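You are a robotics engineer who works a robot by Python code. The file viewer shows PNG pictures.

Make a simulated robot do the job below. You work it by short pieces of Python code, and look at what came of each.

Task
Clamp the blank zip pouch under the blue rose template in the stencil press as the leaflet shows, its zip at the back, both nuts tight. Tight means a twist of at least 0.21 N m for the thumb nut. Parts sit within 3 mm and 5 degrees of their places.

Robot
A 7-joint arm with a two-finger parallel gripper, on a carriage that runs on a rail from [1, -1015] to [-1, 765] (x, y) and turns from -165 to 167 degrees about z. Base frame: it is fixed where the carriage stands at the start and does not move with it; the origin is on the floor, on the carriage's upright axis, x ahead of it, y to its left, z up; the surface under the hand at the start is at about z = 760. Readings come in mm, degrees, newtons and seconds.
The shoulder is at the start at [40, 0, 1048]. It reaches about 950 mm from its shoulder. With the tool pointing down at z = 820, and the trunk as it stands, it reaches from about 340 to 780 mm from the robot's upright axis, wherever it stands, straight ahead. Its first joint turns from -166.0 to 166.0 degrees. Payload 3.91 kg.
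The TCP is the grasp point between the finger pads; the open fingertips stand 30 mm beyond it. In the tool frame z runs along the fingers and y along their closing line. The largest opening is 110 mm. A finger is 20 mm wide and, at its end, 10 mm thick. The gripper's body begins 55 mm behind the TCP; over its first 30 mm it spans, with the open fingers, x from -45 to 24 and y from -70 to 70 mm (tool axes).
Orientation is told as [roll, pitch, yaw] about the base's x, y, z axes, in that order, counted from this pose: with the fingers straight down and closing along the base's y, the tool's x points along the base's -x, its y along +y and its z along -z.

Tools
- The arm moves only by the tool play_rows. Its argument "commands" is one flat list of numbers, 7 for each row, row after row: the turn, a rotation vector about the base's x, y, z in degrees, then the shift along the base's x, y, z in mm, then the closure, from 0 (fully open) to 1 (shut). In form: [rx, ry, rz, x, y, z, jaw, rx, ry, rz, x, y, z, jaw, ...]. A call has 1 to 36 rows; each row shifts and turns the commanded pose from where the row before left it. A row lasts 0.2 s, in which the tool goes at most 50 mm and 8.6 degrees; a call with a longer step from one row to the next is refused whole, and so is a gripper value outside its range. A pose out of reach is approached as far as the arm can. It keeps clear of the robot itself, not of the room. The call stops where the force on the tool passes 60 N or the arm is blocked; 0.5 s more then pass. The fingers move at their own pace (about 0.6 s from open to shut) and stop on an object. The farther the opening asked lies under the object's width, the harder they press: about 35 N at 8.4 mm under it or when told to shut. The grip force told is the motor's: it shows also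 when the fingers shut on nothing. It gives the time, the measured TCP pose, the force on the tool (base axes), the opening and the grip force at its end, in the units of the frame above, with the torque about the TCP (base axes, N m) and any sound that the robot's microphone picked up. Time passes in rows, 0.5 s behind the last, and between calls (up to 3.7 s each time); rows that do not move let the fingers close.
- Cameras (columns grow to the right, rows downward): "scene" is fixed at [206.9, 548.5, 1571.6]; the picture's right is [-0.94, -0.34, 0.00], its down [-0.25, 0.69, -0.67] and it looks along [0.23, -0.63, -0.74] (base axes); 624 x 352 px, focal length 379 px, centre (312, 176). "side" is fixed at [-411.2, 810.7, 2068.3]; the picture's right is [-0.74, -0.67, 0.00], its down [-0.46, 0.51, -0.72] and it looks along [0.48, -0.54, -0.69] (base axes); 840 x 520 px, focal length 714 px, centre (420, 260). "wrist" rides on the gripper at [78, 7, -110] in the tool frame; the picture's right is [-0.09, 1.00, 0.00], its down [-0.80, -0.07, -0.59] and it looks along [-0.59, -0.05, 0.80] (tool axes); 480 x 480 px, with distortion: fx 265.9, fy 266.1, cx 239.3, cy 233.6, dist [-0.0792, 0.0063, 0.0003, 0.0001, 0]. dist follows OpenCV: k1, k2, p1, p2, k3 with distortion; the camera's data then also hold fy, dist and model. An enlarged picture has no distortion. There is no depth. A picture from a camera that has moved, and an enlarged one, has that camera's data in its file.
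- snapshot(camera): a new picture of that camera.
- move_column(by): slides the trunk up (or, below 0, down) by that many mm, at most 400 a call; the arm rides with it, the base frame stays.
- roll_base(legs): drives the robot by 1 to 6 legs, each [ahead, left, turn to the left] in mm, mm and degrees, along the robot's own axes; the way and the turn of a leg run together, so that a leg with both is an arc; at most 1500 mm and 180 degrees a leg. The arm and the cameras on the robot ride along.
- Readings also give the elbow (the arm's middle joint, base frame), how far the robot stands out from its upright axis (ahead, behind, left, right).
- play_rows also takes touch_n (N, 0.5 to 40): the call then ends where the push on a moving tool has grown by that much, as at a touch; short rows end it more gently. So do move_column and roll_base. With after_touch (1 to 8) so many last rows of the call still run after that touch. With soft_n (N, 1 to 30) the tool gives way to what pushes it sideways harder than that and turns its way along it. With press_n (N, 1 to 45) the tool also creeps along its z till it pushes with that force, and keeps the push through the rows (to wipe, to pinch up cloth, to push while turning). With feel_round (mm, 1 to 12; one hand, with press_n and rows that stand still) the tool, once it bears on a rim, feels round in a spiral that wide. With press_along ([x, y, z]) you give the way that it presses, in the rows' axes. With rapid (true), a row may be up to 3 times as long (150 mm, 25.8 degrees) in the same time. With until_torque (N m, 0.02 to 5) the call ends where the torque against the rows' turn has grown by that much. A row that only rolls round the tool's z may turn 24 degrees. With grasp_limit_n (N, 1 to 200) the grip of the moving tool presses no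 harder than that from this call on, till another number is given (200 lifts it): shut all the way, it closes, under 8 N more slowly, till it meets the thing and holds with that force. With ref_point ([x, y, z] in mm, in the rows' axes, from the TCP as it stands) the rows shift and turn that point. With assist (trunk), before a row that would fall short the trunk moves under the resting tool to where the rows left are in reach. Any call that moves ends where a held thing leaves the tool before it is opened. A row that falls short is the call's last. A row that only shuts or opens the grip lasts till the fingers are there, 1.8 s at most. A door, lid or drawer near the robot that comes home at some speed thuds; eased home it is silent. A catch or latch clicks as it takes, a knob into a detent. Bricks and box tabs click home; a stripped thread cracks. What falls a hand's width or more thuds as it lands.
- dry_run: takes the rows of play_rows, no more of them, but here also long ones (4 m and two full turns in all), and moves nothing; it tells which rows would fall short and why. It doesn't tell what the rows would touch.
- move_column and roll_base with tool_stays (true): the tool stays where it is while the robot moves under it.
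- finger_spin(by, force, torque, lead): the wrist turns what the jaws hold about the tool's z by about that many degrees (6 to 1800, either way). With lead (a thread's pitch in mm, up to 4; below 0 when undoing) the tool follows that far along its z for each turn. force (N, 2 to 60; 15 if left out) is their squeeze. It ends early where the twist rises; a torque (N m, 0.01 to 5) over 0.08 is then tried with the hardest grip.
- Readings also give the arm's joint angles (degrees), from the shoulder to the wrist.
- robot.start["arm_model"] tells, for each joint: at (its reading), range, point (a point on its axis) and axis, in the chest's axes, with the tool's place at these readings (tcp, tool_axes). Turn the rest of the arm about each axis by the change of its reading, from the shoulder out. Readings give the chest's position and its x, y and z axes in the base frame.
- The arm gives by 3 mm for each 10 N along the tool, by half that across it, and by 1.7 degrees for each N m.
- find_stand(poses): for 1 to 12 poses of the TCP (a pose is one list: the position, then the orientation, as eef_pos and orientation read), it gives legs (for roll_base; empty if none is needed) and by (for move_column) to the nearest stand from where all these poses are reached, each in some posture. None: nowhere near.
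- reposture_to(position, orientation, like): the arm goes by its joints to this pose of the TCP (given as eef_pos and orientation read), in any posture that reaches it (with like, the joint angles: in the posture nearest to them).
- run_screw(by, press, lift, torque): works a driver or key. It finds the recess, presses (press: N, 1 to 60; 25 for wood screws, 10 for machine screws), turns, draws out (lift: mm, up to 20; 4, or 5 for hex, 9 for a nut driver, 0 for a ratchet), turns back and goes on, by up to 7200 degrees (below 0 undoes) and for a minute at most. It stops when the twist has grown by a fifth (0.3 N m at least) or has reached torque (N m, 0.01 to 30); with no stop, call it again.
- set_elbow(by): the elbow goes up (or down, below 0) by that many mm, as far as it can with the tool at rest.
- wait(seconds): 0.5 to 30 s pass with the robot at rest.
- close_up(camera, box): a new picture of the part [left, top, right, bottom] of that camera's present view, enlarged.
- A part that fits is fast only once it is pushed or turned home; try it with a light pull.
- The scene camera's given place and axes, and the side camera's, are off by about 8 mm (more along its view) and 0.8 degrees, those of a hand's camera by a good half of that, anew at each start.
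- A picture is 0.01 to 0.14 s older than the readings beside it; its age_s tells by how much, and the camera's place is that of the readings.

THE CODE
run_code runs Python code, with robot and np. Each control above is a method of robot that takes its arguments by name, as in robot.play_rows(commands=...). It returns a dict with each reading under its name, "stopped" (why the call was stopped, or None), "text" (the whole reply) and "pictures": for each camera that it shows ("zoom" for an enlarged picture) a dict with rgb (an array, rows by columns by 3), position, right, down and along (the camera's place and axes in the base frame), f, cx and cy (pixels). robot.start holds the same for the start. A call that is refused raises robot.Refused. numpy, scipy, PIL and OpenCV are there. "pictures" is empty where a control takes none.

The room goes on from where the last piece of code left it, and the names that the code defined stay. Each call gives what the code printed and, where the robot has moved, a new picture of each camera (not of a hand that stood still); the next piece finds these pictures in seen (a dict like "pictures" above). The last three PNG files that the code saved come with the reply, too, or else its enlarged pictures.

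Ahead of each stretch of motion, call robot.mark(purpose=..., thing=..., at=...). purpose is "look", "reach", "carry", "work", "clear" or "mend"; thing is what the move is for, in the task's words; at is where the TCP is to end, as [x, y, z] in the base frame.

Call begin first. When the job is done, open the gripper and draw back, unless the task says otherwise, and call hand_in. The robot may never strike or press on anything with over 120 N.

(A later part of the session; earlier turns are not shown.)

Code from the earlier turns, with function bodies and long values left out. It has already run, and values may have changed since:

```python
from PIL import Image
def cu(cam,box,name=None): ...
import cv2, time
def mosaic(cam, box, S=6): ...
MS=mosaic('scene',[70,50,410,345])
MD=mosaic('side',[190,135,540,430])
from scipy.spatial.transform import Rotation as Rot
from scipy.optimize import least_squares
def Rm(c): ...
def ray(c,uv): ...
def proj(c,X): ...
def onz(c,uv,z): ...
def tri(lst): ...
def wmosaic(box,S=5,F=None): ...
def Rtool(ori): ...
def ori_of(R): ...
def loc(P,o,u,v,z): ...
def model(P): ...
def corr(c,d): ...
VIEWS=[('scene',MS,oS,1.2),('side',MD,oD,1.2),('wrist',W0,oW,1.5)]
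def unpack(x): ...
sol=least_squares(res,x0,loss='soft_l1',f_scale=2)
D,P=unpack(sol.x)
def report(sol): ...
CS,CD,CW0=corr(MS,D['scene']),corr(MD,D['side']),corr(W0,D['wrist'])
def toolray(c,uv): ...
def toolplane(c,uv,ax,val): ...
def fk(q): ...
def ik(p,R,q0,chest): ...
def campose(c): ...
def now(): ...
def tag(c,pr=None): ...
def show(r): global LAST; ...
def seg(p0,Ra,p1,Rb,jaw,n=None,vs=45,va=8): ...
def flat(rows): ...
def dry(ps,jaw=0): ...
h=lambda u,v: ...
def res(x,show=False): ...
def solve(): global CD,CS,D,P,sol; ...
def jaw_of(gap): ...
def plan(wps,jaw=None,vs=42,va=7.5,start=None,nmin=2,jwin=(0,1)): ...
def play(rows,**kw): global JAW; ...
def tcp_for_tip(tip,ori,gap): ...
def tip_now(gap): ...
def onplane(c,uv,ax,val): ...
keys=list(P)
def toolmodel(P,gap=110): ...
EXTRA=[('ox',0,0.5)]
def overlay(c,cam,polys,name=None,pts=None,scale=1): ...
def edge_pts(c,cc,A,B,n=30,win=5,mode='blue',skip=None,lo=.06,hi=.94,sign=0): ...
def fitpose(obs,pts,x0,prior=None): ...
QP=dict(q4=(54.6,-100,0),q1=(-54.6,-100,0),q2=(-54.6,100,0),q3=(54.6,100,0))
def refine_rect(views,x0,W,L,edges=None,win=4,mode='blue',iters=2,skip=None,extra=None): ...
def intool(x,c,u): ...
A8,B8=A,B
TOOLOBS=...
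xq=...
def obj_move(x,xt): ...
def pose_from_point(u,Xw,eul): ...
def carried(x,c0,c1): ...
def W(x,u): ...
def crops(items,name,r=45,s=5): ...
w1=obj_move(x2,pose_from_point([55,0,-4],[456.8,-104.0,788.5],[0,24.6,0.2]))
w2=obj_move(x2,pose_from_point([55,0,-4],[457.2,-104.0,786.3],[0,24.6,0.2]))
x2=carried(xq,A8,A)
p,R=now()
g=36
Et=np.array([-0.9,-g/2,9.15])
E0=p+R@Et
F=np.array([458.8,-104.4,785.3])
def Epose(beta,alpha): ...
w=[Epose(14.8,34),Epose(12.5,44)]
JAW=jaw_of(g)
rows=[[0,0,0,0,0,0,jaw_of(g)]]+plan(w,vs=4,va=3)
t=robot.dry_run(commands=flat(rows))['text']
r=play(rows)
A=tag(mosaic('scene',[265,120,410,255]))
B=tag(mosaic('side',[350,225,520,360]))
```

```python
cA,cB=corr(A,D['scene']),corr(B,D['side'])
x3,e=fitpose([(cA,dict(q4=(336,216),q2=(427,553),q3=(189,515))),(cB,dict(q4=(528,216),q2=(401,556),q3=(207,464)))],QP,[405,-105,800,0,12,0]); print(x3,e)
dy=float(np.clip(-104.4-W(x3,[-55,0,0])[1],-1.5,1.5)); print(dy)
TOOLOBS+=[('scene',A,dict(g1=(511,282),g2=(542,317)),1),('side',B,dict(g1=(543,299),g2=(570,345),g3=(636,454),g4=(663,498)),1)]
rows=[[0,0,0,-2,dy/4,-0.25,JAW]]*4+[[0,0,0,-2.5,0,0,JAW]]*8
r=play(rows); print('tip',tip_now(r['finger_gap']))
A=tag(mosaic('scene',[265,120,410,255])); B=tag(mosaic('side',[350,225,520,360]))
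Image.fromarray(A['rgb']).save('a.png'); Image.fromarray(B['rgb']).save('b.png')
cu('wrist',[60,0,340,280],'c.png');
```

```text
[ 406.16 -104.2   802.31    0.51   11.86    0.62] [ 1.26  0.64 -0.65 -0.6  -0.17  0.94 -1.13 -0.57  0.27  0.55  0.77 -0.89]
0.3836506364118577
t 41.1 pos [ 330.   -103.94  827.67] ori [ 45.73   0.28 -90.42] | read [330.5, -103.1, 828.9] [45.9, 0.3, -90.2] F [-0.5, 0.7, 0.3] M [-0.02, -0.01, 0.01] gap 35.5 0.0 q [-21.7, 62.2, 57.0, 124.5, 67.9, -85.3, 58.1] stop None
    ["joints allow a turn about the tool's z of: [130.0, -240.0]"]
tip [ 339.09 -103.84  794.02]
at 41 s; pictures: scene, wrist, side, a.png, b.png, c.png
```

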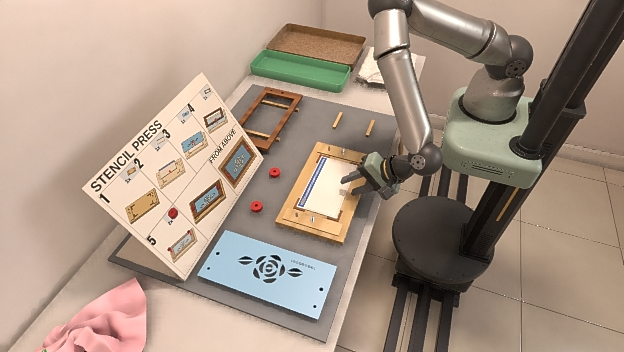

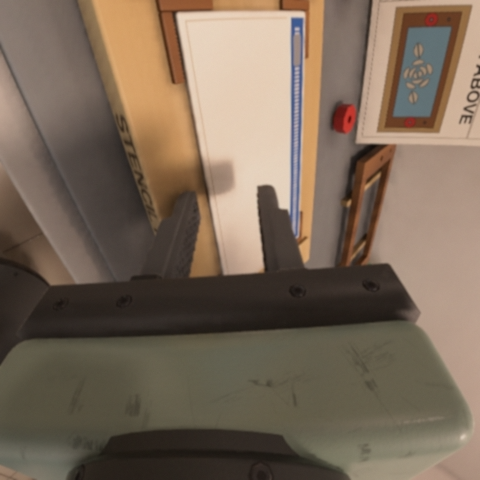

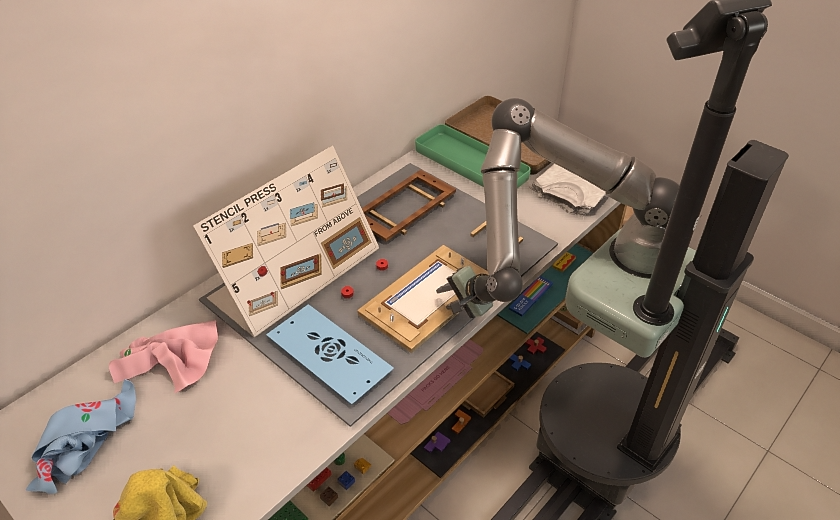

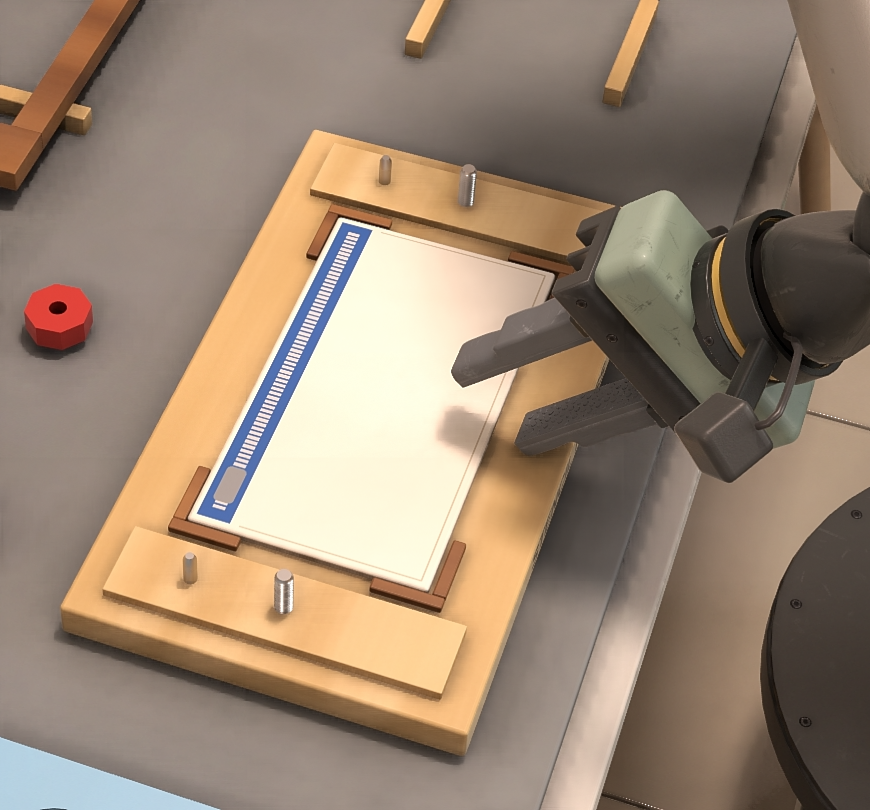

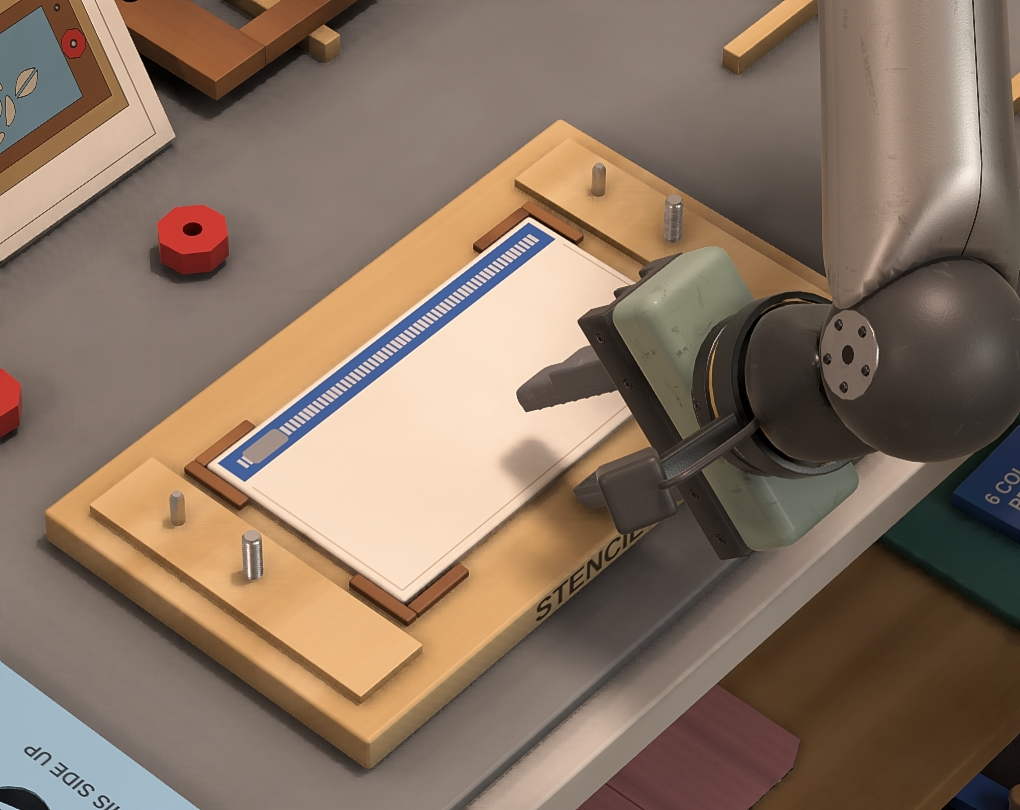

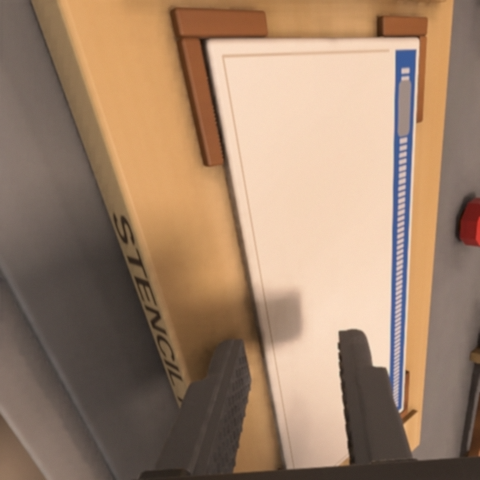

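```python
def tool_boxes(g):
    h=g/2; B={}
    for s,n in((1,'up'),(-1,'low')):
        for nm,(xw,y0,y1,z0,z1) in dict(end=(10,h,h+10,0,30),mid=(10,h,h+14.5,-44,1),car=(12,h-5,h+17.5,-70,-44)).items():
            B[n+nm]=(np.array([-xw,min(s*y0,s*y1),z0]),np.array([xw,max(s*y0,s*y1),z1]))
    B['body']=(np.array([-24,-63,-112]),np.array([24,63,-55])); B['box']=(np.array([-45,-30,-112]),np.array([-22,30,-65]))
    B['cam']=(np.array([55,-15,-145]),np.array([108,30,-92])); B['wrist']=(np.array([-45,-45,-250]),np.array([45,45,-112]))
    return B
def grid(x0,x1,y0,y1,z,d=2.5): 
    a,b=np.meshgrid(np.linspace(x0,x1,int((x1-x0)/d)+2),np.linspace(y0,y1,int((y1-y0)/d)+2)); return np.c_[a.ravel(),b.ravel(),np.full(a.size,z)]
bx,by=P['bx'],P['by']
OB=dict(table=grid(255,280,-400,400,760),mat=grid(278,620,-400,288,768.5),base=grid(bx-90,bx+90,by-160,by+160,785.3),riser=np.vstack([grid(bx-75,bx+75,by+113,by+149,790.7),grid(bx-75,bx+75,by-149,by-113,790.7)]),
 stud=np.vstack([grid(bx-4,bx+4,by+s*131-4,by+s*131+4,z) for s in(1,-1) for z in(800,807,813.5)]),pin=np.vstack([grid(bx+39,bx+45.5,by+s*131-3,by+s*131+3,z) for s in(1,-1) for z in(800,807.2)]))
lf=grid(0,1,-150,275,0,5); OB['leaflet']=np.vstack([np.c_[np.full(86,620+155*u),np.linspace(-152,275,86),np.full(86,772+260*u)] for u in np.linspace(0,1,60)])
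def clear(w,g,top=4):
    R=Rtool(w[3:]); out=[]
    for on,pts in OB.items():
        q=(pts-np.array(w[:3]))@R
        for bn,(lo,hi) in tool_boxes(g).items():
            d=np.maximum(lo-q,q-hi); dd=np.linalg.norm(np.maximum(d,0),axis=1)+np.minimum(d.max(1),0); out.append((round(float(dd.min()),1),on,bn))
    return sorted(out)[:top]
def wtip(tip,o,g): return np.r_[tcp_for_tip(tip,o,g),o]
for al,g,ty in((32,110,116),(34,110,116),(34,90,116),(28,90,140),(22,90,170),(20,90,197),(20,74,197)):
    print(al,g,ty,clear(wtip([454,ty,778.5],[90-al,0,0],g),g,5))
for th,zh in((12,805),(10,803)):
    o=[90-th,0,-90]; w=np.r_[np.array([bx,by,zh])-Rtool(o)@[0,0,6+66],o]; print(th,w,clear(w,1))
w0=wtip([454,115,790],[56,0,0],100)
print(dry([[335,-100,880,48,0,-88],[410,20,900,52,0,-40],[454,112,885,56,0,0],w0,wtip([454,197,779],[70,0,0],90),[454,190,890,72,0,0],[420,0,890,76,0,-45],[334,-104,865,79,0,-90],[334,-104,818,79,0,-90],[300,-104,818,79,0,-90]]))
```

```text
32 110 116 [(1.6, 'mat', 'lowend'), (3.8, 'pin', 'lowcar'), (11.6, 'base', 'lowmid'), (12.2, 'riser', 'lowcar'), (12.9, 'riser', 'lowmid')]
34 110 116 [(1.8, 'mat', 'lowend'), (6.9, 'pin', 'lowcar'), (13.5, 'base', 'lowmid'), (14.2, 'mat', 'lowmid'), (14.7, 'riser', 'lowcar')]
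34 90 116 [(1.8, 'mat', 'lowend'), (6.4, 'pin', 'body'), (6.9, 'pin', 'lowcar'), (13.5, 'base', 'lowmid'), (14.2, 'mat', 'lowmid')]
28 90 140 [(1.3, 'mat', 'lowend'), (8.4, 'pin', 'body'), (10.9, 'mat', 'lowmid'), (14.0, 'pin', 'lowcar'), (15.9, 'riser', 'body')]
22 90 170 [(0.8, 'mat', 'lowend'), (7.5, 'mat', 'lowmid'), (7.9, 'pin', 'body'), (17.6, 'riser', 'body'), (18.5, 'base', 'body')]
20 90 197 [(0.7, 'mat', 'lowend'), (6.4, 'mat', 'lowmid'), (18.9, 'mat', 'lowcar'), (22.2, 'mat', 'body'), (23.2, 'riser', 'body')]
20 74 197 [(0.7, 'mat', 'lowend'), (6.4, 'mat', 'lowmid'), (14.6, 'mat', 'body'), (15.5, 'riser', 'body'), (15.9, 'base', 'body')]
12 [ 333.44 -104.2   819.97   78.      0.    -90.  ] [(9.8, 'table', 'body'), (11.5, 'mat', 'body'), (18.2, 'base', 'lowend'), (19.8, 'base', 'lowmid')]
10 [ 332.96 -104.2   815.5    80.      0.    -90.  ] [(3.1, 'table', 'body'), (9.0, 'mat', 'body'), (14.7, 'base', 'lowend'), (15.3, 'base', 'lowmid')]
every row is in reach
at 41 s; pictures: scene, wrist, side
```

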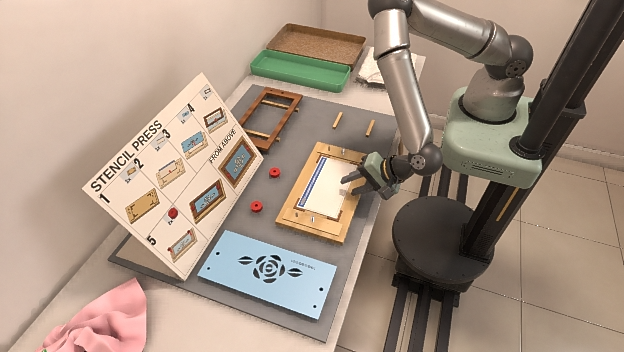

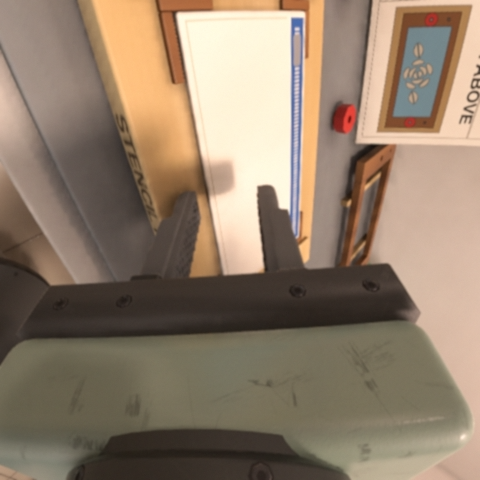

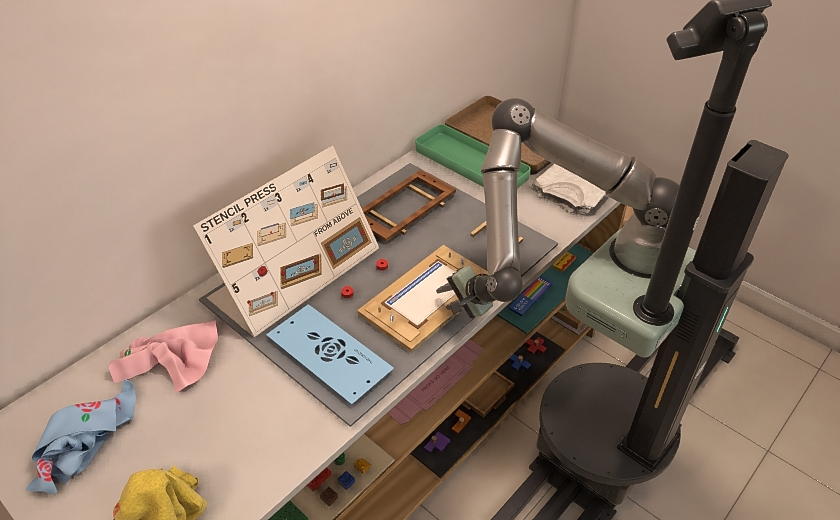

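```python
def simrows(rows):
    p,R=now(); out=[]
    for r in rows:
        R=Rot.from_rotvec(np.radians(r[:3])).as_matrix()@R; p=p+r[3:6]; out.append((np.r_[p,ori_of(R)],110*(1-r[6])))
    return out
g=96; w0=wtip([453.8,113,788],[53,0,0],g); print(w0)
rows=plan([[332,-101,875,47,0,-88],[410,20,900,50,0,-40],[452,112,885,53,0,-3],w0],jaw=jaw_of(g),vs=36,va=7,jwin=(.15,.7))
cl=[clear(w,gg,1)[0] for w,gg in simrows(rows)]; print(cl)
t=robot.dry_run(commands=flat(rows))['text']; print(len(rows),t)
if 'every row' in t and min(c[0] for c in cl)>6:
    robot.mark(purpose="reach",thing="blue rose template",at=[454,185,832])
    r=play(rows); print('tip',tip_now(r['finger_gap']))
    W9=tag(wmosaic([60,0,340,290],S=4,F=900)); X=model(P)
    overlay(W9,'wrist',[[X[a] for a in ('tA','tB','tC','tD')]],'c.png')
    A=tag(mosaic('scene',[190,130,390,330])); B=tag(mosaic('side',[255,225,520,410]))
    Image.fromarray(A['rgb']).save('a.png'); Image.fromarray(B['rgb']).save('b.png')
```

```text
[453.8  117.93 844.39  53.     0.     0.  ]
[(25.2, 'base', 'lowend'), (50.3, 'base', 'lowend'), (56.4, 'base', 'lowend'), (59.3, 'base', 'lowend'), (60.9, 'base', 'lowend'), (61.3, 'base', 'lowend'), (52.2, 'stud', 'lowend'), (36.7, 'stud', 'lowend'), (28.3, 'stud', 'lowend'), (25.2, 'stud', 'lowend'), (31.4, 'stud', 'lowend'), (38.0, 'stud', 'lowmid'), (45.3, 'pin', 'lowmid'), (49.1, 'pin', 'lowmid'), (31.1, 'mat', 'lowend'), (11.6, 'mat', 'lowend')]
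16 every row is in reach
t 44.8 pos [455.38 118.19 843.99] ori [52.6  -0.12  0.05] | read [455.6, 120.0, 845.0] [52.6, -0.2, 0.1] F [0.1, -0.2, 0.5] M [0.03, 0.0, -0.05] gap 95.9 0.0 q [-21.1, 66.0, 41.6, 82.1, 42.3, 9.3, -10.4] stop None
    ["joints allow a turn about the tool's z of: [200.0, -260.0]"]
tip [455.5  112.9  787.67]
at 45 s; pictures: scene, wrist, side, c.png, a.png, b.png
```

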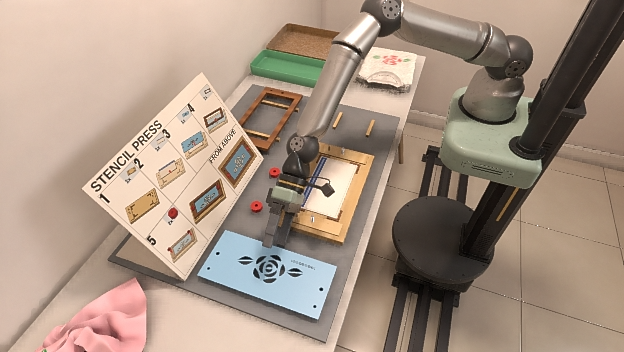

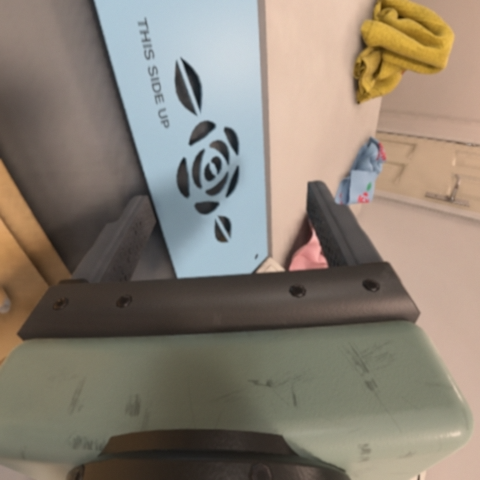

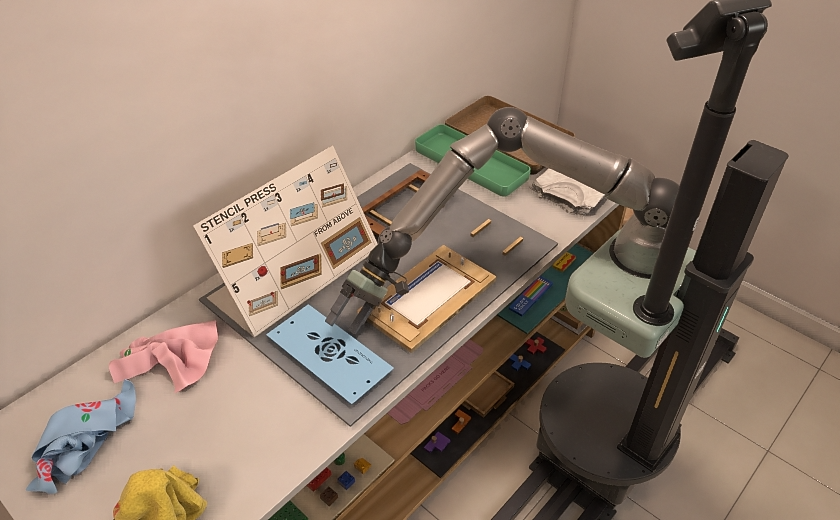

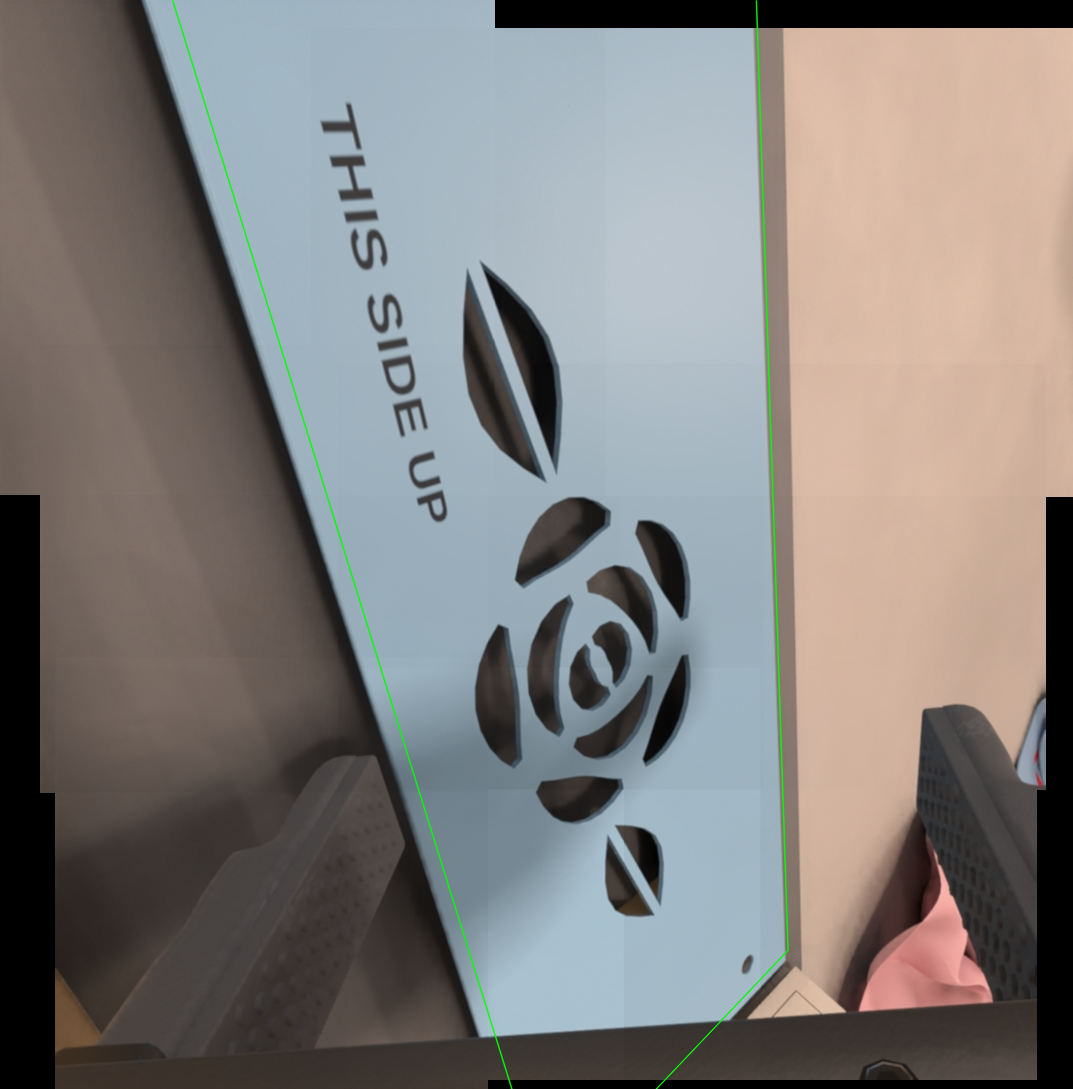

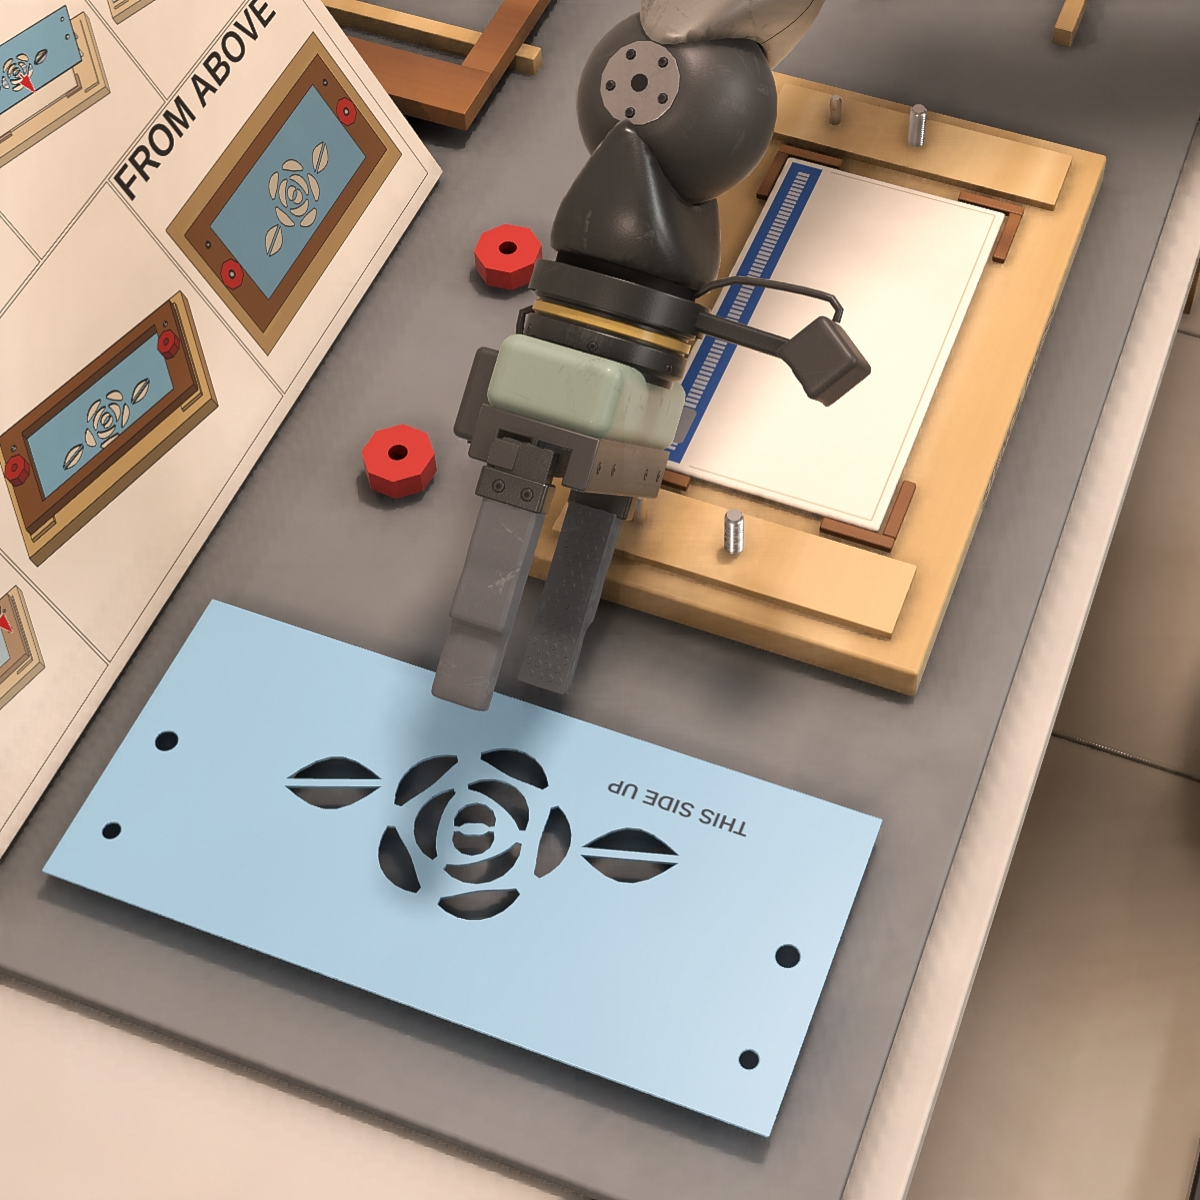

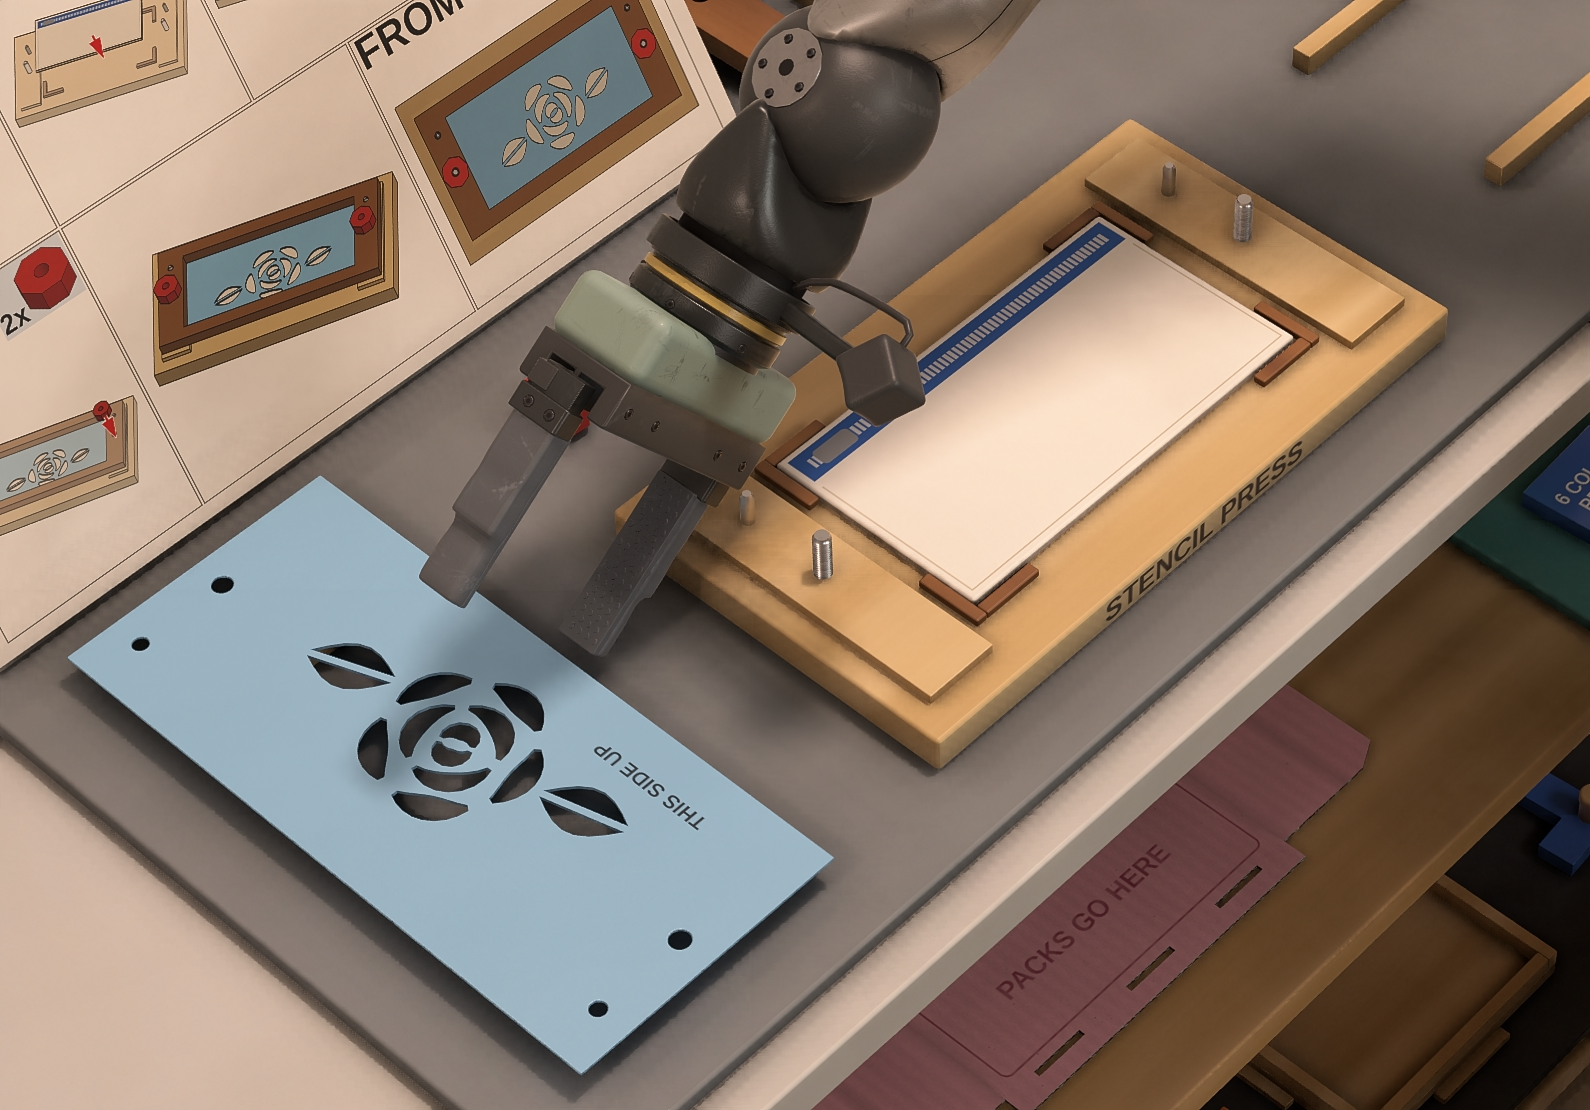

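```python
A9,B9=A,B; A9['gap']=B9['gap']=95.9
oA9=dict(hm=(498,486),hp=(527,495),g1=(599,467),g2=(614,470),g3=(645,475),g4=(658,478)); oB9=dict(hm=(528,401),hp=(548,414),g1=(629,414),g2=(655,426),g3=(718,454),g4=(743,467),tmm=(562,630),tpm=(599,655))
def tool_offset(obs,gap,extra=None):
    T=toolmodel(P,gap)
    def f(x):
        r=[]
        for cam,c,o in obs:
            R=Rot.from_rotvec(np.radians(x[3:])).as_matrix()@Rtool(c['ori'])
            r+=list((proj(corr(c,D[cam]),np.array([c['tcp']+x[:3]+R@T[a] for a in o]))-np.array(list(o.values()))).ravel())
        return np.r_[r,x[3:]/0.3]
    s=least_squares(f,np.zeros(6)); return s.x,np.sqrt((s.fun**2).mean())
print(tool_offset([('scene',A9,oA9),('side',B9,oB9)],95.9))
C9=corr(W9,D['wrist'])
for z in (780,781.3,782.5): print(z,onz(C9,(146,0),z),onz(C9,(483,1037),z),onz(C9,(753,30),z),onz(C9,(785,958),z),onz(C9,(747,964),z))
print(model(P)['tD'],model(P)['thSf'])
cA,cB=corr(A,D['scene']),corr(B,D['side'])
print(fitpose([(cA,dict(q4=(789,157),q1=(1004,212),q2=(878,532))),(cB,dict(q4=(1100,218),q1=(1295,335),q2=(976,601),q3=(778,466)))],QP,[405,-105,790,0,0,0]))
```

```text
(array([-1.17,  3.96, -1.89, -0.24,  0.52,  0.23]), np.float64(1.0810461478234543))
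780 [344.78 118.35 780.  ] [529.03 119.16 780.  ] [341.22 253.82 780.  ] [604.53 254.16 780.  ] [588.81 229.39 780.  ]
781.3 [345.03 117.6  781.3 ] [527.64 118.4  781.3 ] [341.5  251.86 781.3 ] [602.46 252.2  781.3 ] [586.88 227.64 781.3 ]
782.5 [345.26 116.9  782.5 ] [526.35 117.7  782.5 ] [341.76 250.04 782.5 ] [600.55 250.38 782.5 ] [585.1  226.03 782.5 ]
[599.86 254.23 781.26] [584.15 230.45 781.26]
(array([ 404.45, -104.36,  789.66,   -0.23,    0.28,    0.17]), array([ 0.8 ,  0.07,  0.22,  0.65, -0.04, -2.18, -0.32, -1.33, -1.04,  0.69, -0.76,  0.54,  0.89,  1.23]))
at 45 s; pictures: none, as the robot has not moved
```

```python
TOOLOBS+=[('scene',A9,oA9,1),('side',B9,oB9,1)]
VIEWS.append(('wrist',W9,dict(tD=(785,958),thSf=(747,964)),1.2))
LINES=[(W9,'tA','tB',[(146,0),(483,1037)],1.5),(W9,'tC','tD',[(753,30)],1.5)]
def gid(c): return tuple(np.round(c['tcp']).astype(int).tolist())
OFF={}
def shifted(c,x,cam):
    """view with the hand's true pose = reported + x"""
    dR=Rot.from_rotvec(np.radians(x[3:])).as_matrix(); o=dict(c); o['tcp']=c['tcp']+x[:3]; o['ori']=ori_of(dR@Rtool(c['ori']))
    if cam=='wrist': o.update(position=o['tcp']+dR@(np.array(c['position'])-c['tcp']),right=dR@c['right'],down=dR@c['down'],along=dR@c['along'])
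    return o
def solve2(verbose=True):
    global D,P,CS,CD,sol
    G=sorted({gid(c) for cam,c,o,s in VIEWS if cam=='wrist'}|{gid(c) for cam,c,o,s in TOOLOBS}); n0=18+len(keys)
    def f(x,show=False):
        D,P=unpack(x[:n0]); O=dict(zip(G,x[n0:].reshape(-1,6))); X=model(P); r=[]
        for cam,c,o,s in VIEWS:
            cc=corr(shifted(c,O[gid(c)],cam) if cam=='wrist' else c,D[cam]); ns=[n for n in o if n in X]
            e=proj(cc,np.array([X[n] for n in ns]))-np.array([o[n] for n in ns]); r+=list((e/s).ravel())
            if show: print(cam,round(np.sqrt((e**2).mean()),2),end='; ')
        for c,a,b,pts,s in LINES:
            cc=corr(shifted(c,O[gid(c)],'wrist'),D['wrist']); a,b=proj(cc,X[a]*.9+X[b]*.1),proj(cc,X[b]*.9+X[a]*.1); t=(b-a)/np.linalg.norm(b-a); r+=list((np.array(pts)-a)@[t[1],-t[0]]/s)
        for cam,c,o,s in TOOLOBS:
            c=shifted(c,O[gid(c)],cam); cc=corr(c,D[cam]); Rt=Rtool(c['ori']); T=toolmodel(P,c.get('gap',109.9))
            e=proj(cc,np.array([c['tcp']+Rt@T[a] for a in o]))-np.array(list(o.values())); r+=list((e/s).ravel())
            if show: print('tool',cam,round(np.sqrt((e**2).mean()),2),end='; ')
        for cam,sp,sa in (('scene',6,0.5),('side',6,0.5),('wrist',3,0.3)): r+=list(D[cam][:3]/np.array([sp,sp,sp*1.7]))+list(D[cam][3:]/sa)
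        for n,v,s in EXTRA: r.append((P[n]-v)/s)
        for g in G: r+=list(O[g][:3]/1.5)+list(O[g][3:]/0.2)
        return np.array(r)
    x0=np.r_[D['scene'],D['side'],D['wrist'],[P[a] for a in keys],np.concatenate([OFF.get(g,np.zeros(6)) for g in G])]
    sol=least_squares(f,x0,loss='soft_l1',f_scale=2,max_nfev=25,ftol=1e-5); D,P=unpack(sol.x[:n0]); OFF.update(zip(G,sol.x[n0:].reshape(-1,6)))
    CS,CD=corr(MS,D['scene']),corr(MD,D['side'])
    if verbose:
        f(sol.x,True); print(); print(D); print({a:round(float(P[a]),1) for a in keys})
        for g in G: print(g,OFF[g])
EXTRA=[('ox',0,0.2),('oy',0,0.2),('tipz',29.3,0.5)]
t=time.time(); solve2(); print(time.time()-t)
```

```text
scene 0.86; side 0.91; wrist 1.48; wrist 1.31; side 1.1; wrist 0.74; wrist 3.1; wrist 0.65; wrist 1.01; wrist 1.07; tool wrist 1.78; tool side 0.37; tool side 0.58; tool scene 0.2; tool wrist 1.06; tool side 0.57; tool scene 0.77; tool scene 0.52; tool side 0.45; tool scene 0.18; tool side 0.3; tool scene 0.79; tool side 1.59; 
{'scene': array([-9.87,  0.59, -0.63,  0.24,  0.23, -0.48]), 'side': array([-2.82,  0.27, -6.63,  0.13, -0.31, -0.22]), 'wrist': array([ 5.79,  0.09, -5.76, -0.  , -0.01,  0.23])}
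{'bx': 404.5, 'by': -106.3, 'ba': 0.2, 'bz': 785.4, 'bL': 318.7, 'bW': 179.2, 'sD': 260.1, 'sH': 28.1, 'pX': 42.1, 'pH': 21.8, 'rH': 5.5, 'rO': 147.9, 'rI': 112.1, 'rW': 149.3, 'kH': 5.4, 'kL': 106.0, 'kW': 61.5, 'tx': 453.9, 'ty': 183.9, 'ta': 90.2, 'tz': 781.3, 'tL': 291.7, 'tW': 131.6, 'fx': 690.5, 'fy': -321.0, 'fa': 0.1, 'fz': 791.9, 'fL': 291.6, 'fW': 139.8, 'fH': 11.9, 'qx': 415.2, 'qy': -396.3, 'qa': 90.1, 'qz': 784.7, 'qL': 198.9, 'qW': 108.7, 'nRx': 566.1, 'nRy': -105.0, 'nLx': 560.7, 'nLy': 24.0, 'nz': 785.1, 'mx': 553.4, 'my': -105.1, 'ma': 0.2, 'mz': 769.0, 'mL': 778.1, 'mW': 547.7, 'gx': 23.2, 'g1': 45.9, 'g2': 25.2, 'gz': -64.9, 'hx': 5.5, 'hy': 16.5, 'hz': -49.4, 'fw': 9.7, 'tipz': 29.3, 'tipg': 1.3, 'ox': 0.0, 'oy': 0.0}
(300, -370, 1110) [-0.44  0.2  -0.18 -0.   -0.01 -0.02]
(301, -596, 1110) [ 0.    1.43 -0.14  0.06 -0.04 -0.01]
(348, -103, 850) [ 0.48 -1.38  0.66  0.02 -0.03 -0.1 ]
(359, -105, 829) [ 0.71  0.66  0.08 -0.03  0.03  0.01]
(418, -486, 849) [-0.05 -0.71  0.16  0.02  0.03  0.11]
(421, -398, 896) [-0.04 -0.91  0.2   0.12 -0.04  0.05]
(455, 118, 844) [-1.22  0.28 -0.86 -0.04  0.05  0.04]
4.610756874084473
at 45 s; pictures: none, as the robot has not moved
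```

```python
bx,by=P['bx'],P['by']; g=95.9
rows=plan([wtip([455.1,113.3,780],[53,0,0],g),wtip([455.1,117,779],[53,0,0],g),wtip([455.1,140,779.4],[58,0,0],g)],vs=4,va=1.5)
print([clear(w,gg,2) for w,gg in simrows(rows)][2::2])
r=play(rows,touch_n=8); print('tip',tip_now(r['finger_gap']))
Wt=tag(wmosaic([60,0,340,290],S=4,F=700)); Image.fromarray(Wt['rgb']).save('a.png')
cu('side',[255,280,440,410],'b.png');
```

```text
[[(2.8, 'mat', 'lowend'), (11.2, 'pin', 'lowcar')], [(2.5, 'mat', 'lowend'), (15.1, 'pin', 'lowcar')], [(2.3, 'mat', 'lowend'), (15.0, 'mat', 'lowmid')], [(2.7, 'mat', 'lowend'), (14.0, 'mat', 'lowmid')]]
t 47.1 pos [455.17 139.76 835.88] ori [58.15  0.08  0.02] | read [454.9, 139.0, 836.8] [58.2, 0.0, 0.1] F [0.0, -0.5, -0.2] M [0.02, -0.02, 0.01] gap 95.9 0.2 q [-17.8, 73.8, 50.6, 79.5, 40.4, 5.9, -16.6] stop None
    ["joints allow a turn about the tool's z of: [210.0, -250.0]"]
tip [455.1  139.93 779.31]
at 47 s; pictures: scene, wrist, side, a.png, b.png
```

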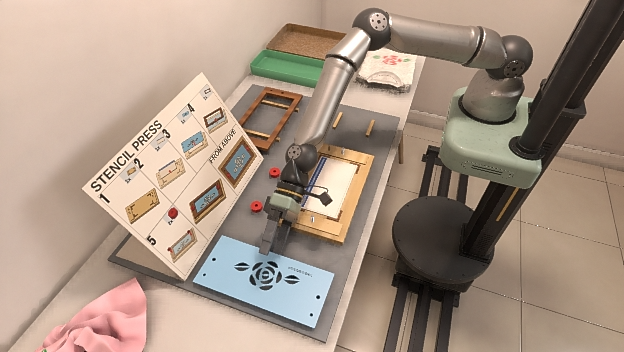

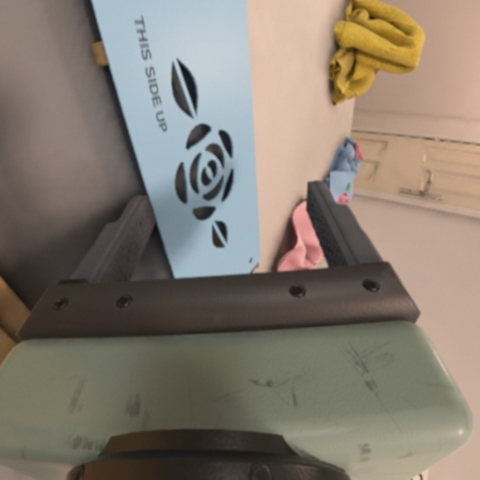

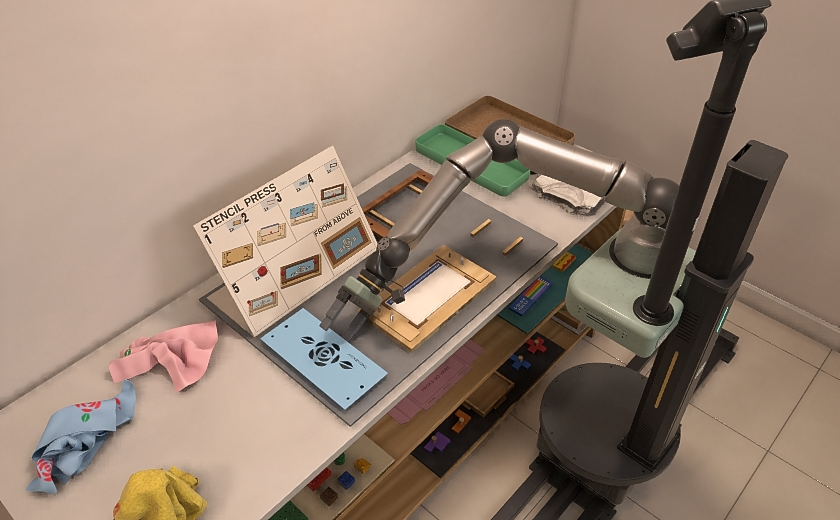

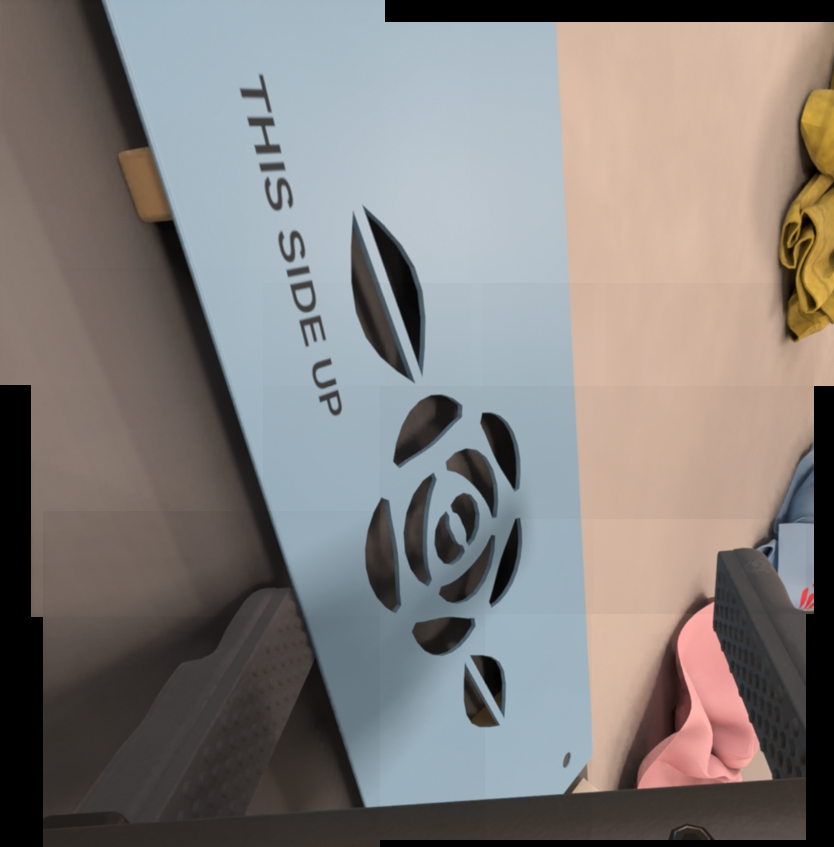

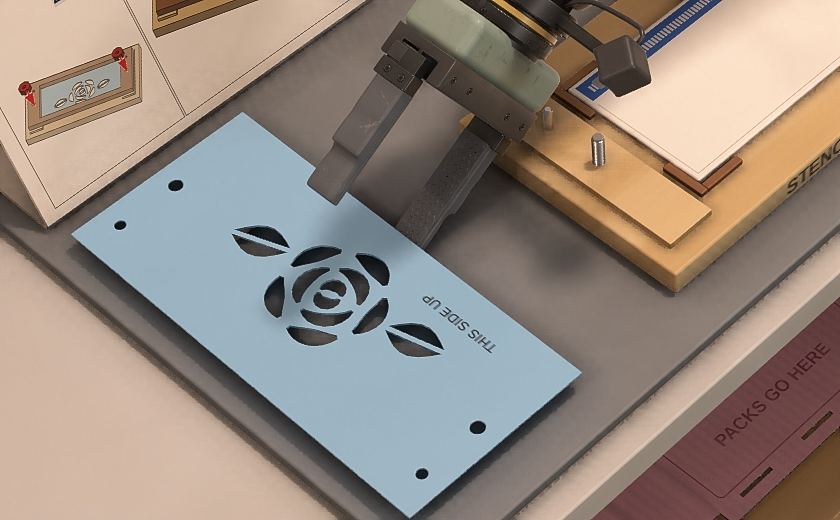

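```python
Ct=corr(Wt,D['wrist']); b=onz(Ct,(119,153),781.2); print('batten end',b,'edge',onz(Ct,(106,0),782.2),onz(Ct,(368,805),782.2))
yb=2*183.6-b[1]; yt=yb-66+24; print(yb,yt)
rows=plan([wtip([455.1,(140+yt)/2,780.0],[65,0,0],g),wtip([455.1,yt,780.3],[71,0,0],g)],vs=4.5,va=1.5)
print([clear(w,gg,2) for w,gg in simrows(rows)][2::2]); print(robot.dry_run(commands=flat(rows))['text'])
r=play(rows,touch_n=8); print('tip',tip_now(r['finger_gap']))
Wt=tag(wmosaic([60,0,340,290],S=4,F=700)); Image.fromarray(Wt['rgb']).save('a.png')
A=tag(mosaic('scene',[160,200,350,352])); B=tag(mosaic('side',[230,280,420,440]))
Image.fromarray(A['rgb']).save('b.png'); Image.fromarray(B['rgb']).save('c.png')
```

```text
batten end [365.52 132.64 781.2 ] edge [347.97 138.46 782.2 ] [514.38 137.61 782.2 ]
234.5607622060458 192.5607622060458
[[(2.3, 'mat', 'lowend'), (12.1, 'mat', 'lowmid')], [(2.6, 'mat', 'lowend'), (10.8, 'mat', 'lowmid')], [(2.5, 'mat', 'lowend'), (9.7, 'mat', 'lowmid')], [(2.4, 'mat', 'lowend'), (8.4, 'mat', 'lowmid')], [(2.5, 'mat', 'lowend'), (7.5, 'mat', 'lowmid')]]
every row is in reach
t 49.6 pos [456.53 179.58 836.48] ori [70.64  0.07 -0.05] | read [454.8, 180.0, 836.5] [70.6, 0.1, -0.1] F [0.0, 0.3, -0.5] M [0.02, 0.01, -0.01] gap 95.9 0.1 q [-15.1, 90.3, 68.1, 72.6, 33.2, 3.6, -27.7] stop None
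    ["joints allow a turn about the tool's z of: [240.0, -240.0]"]
tip [456.47 191.99 781.3 ]
at 50 s; pictures: scene, wrist, side, a.png, b.png, c.png
```

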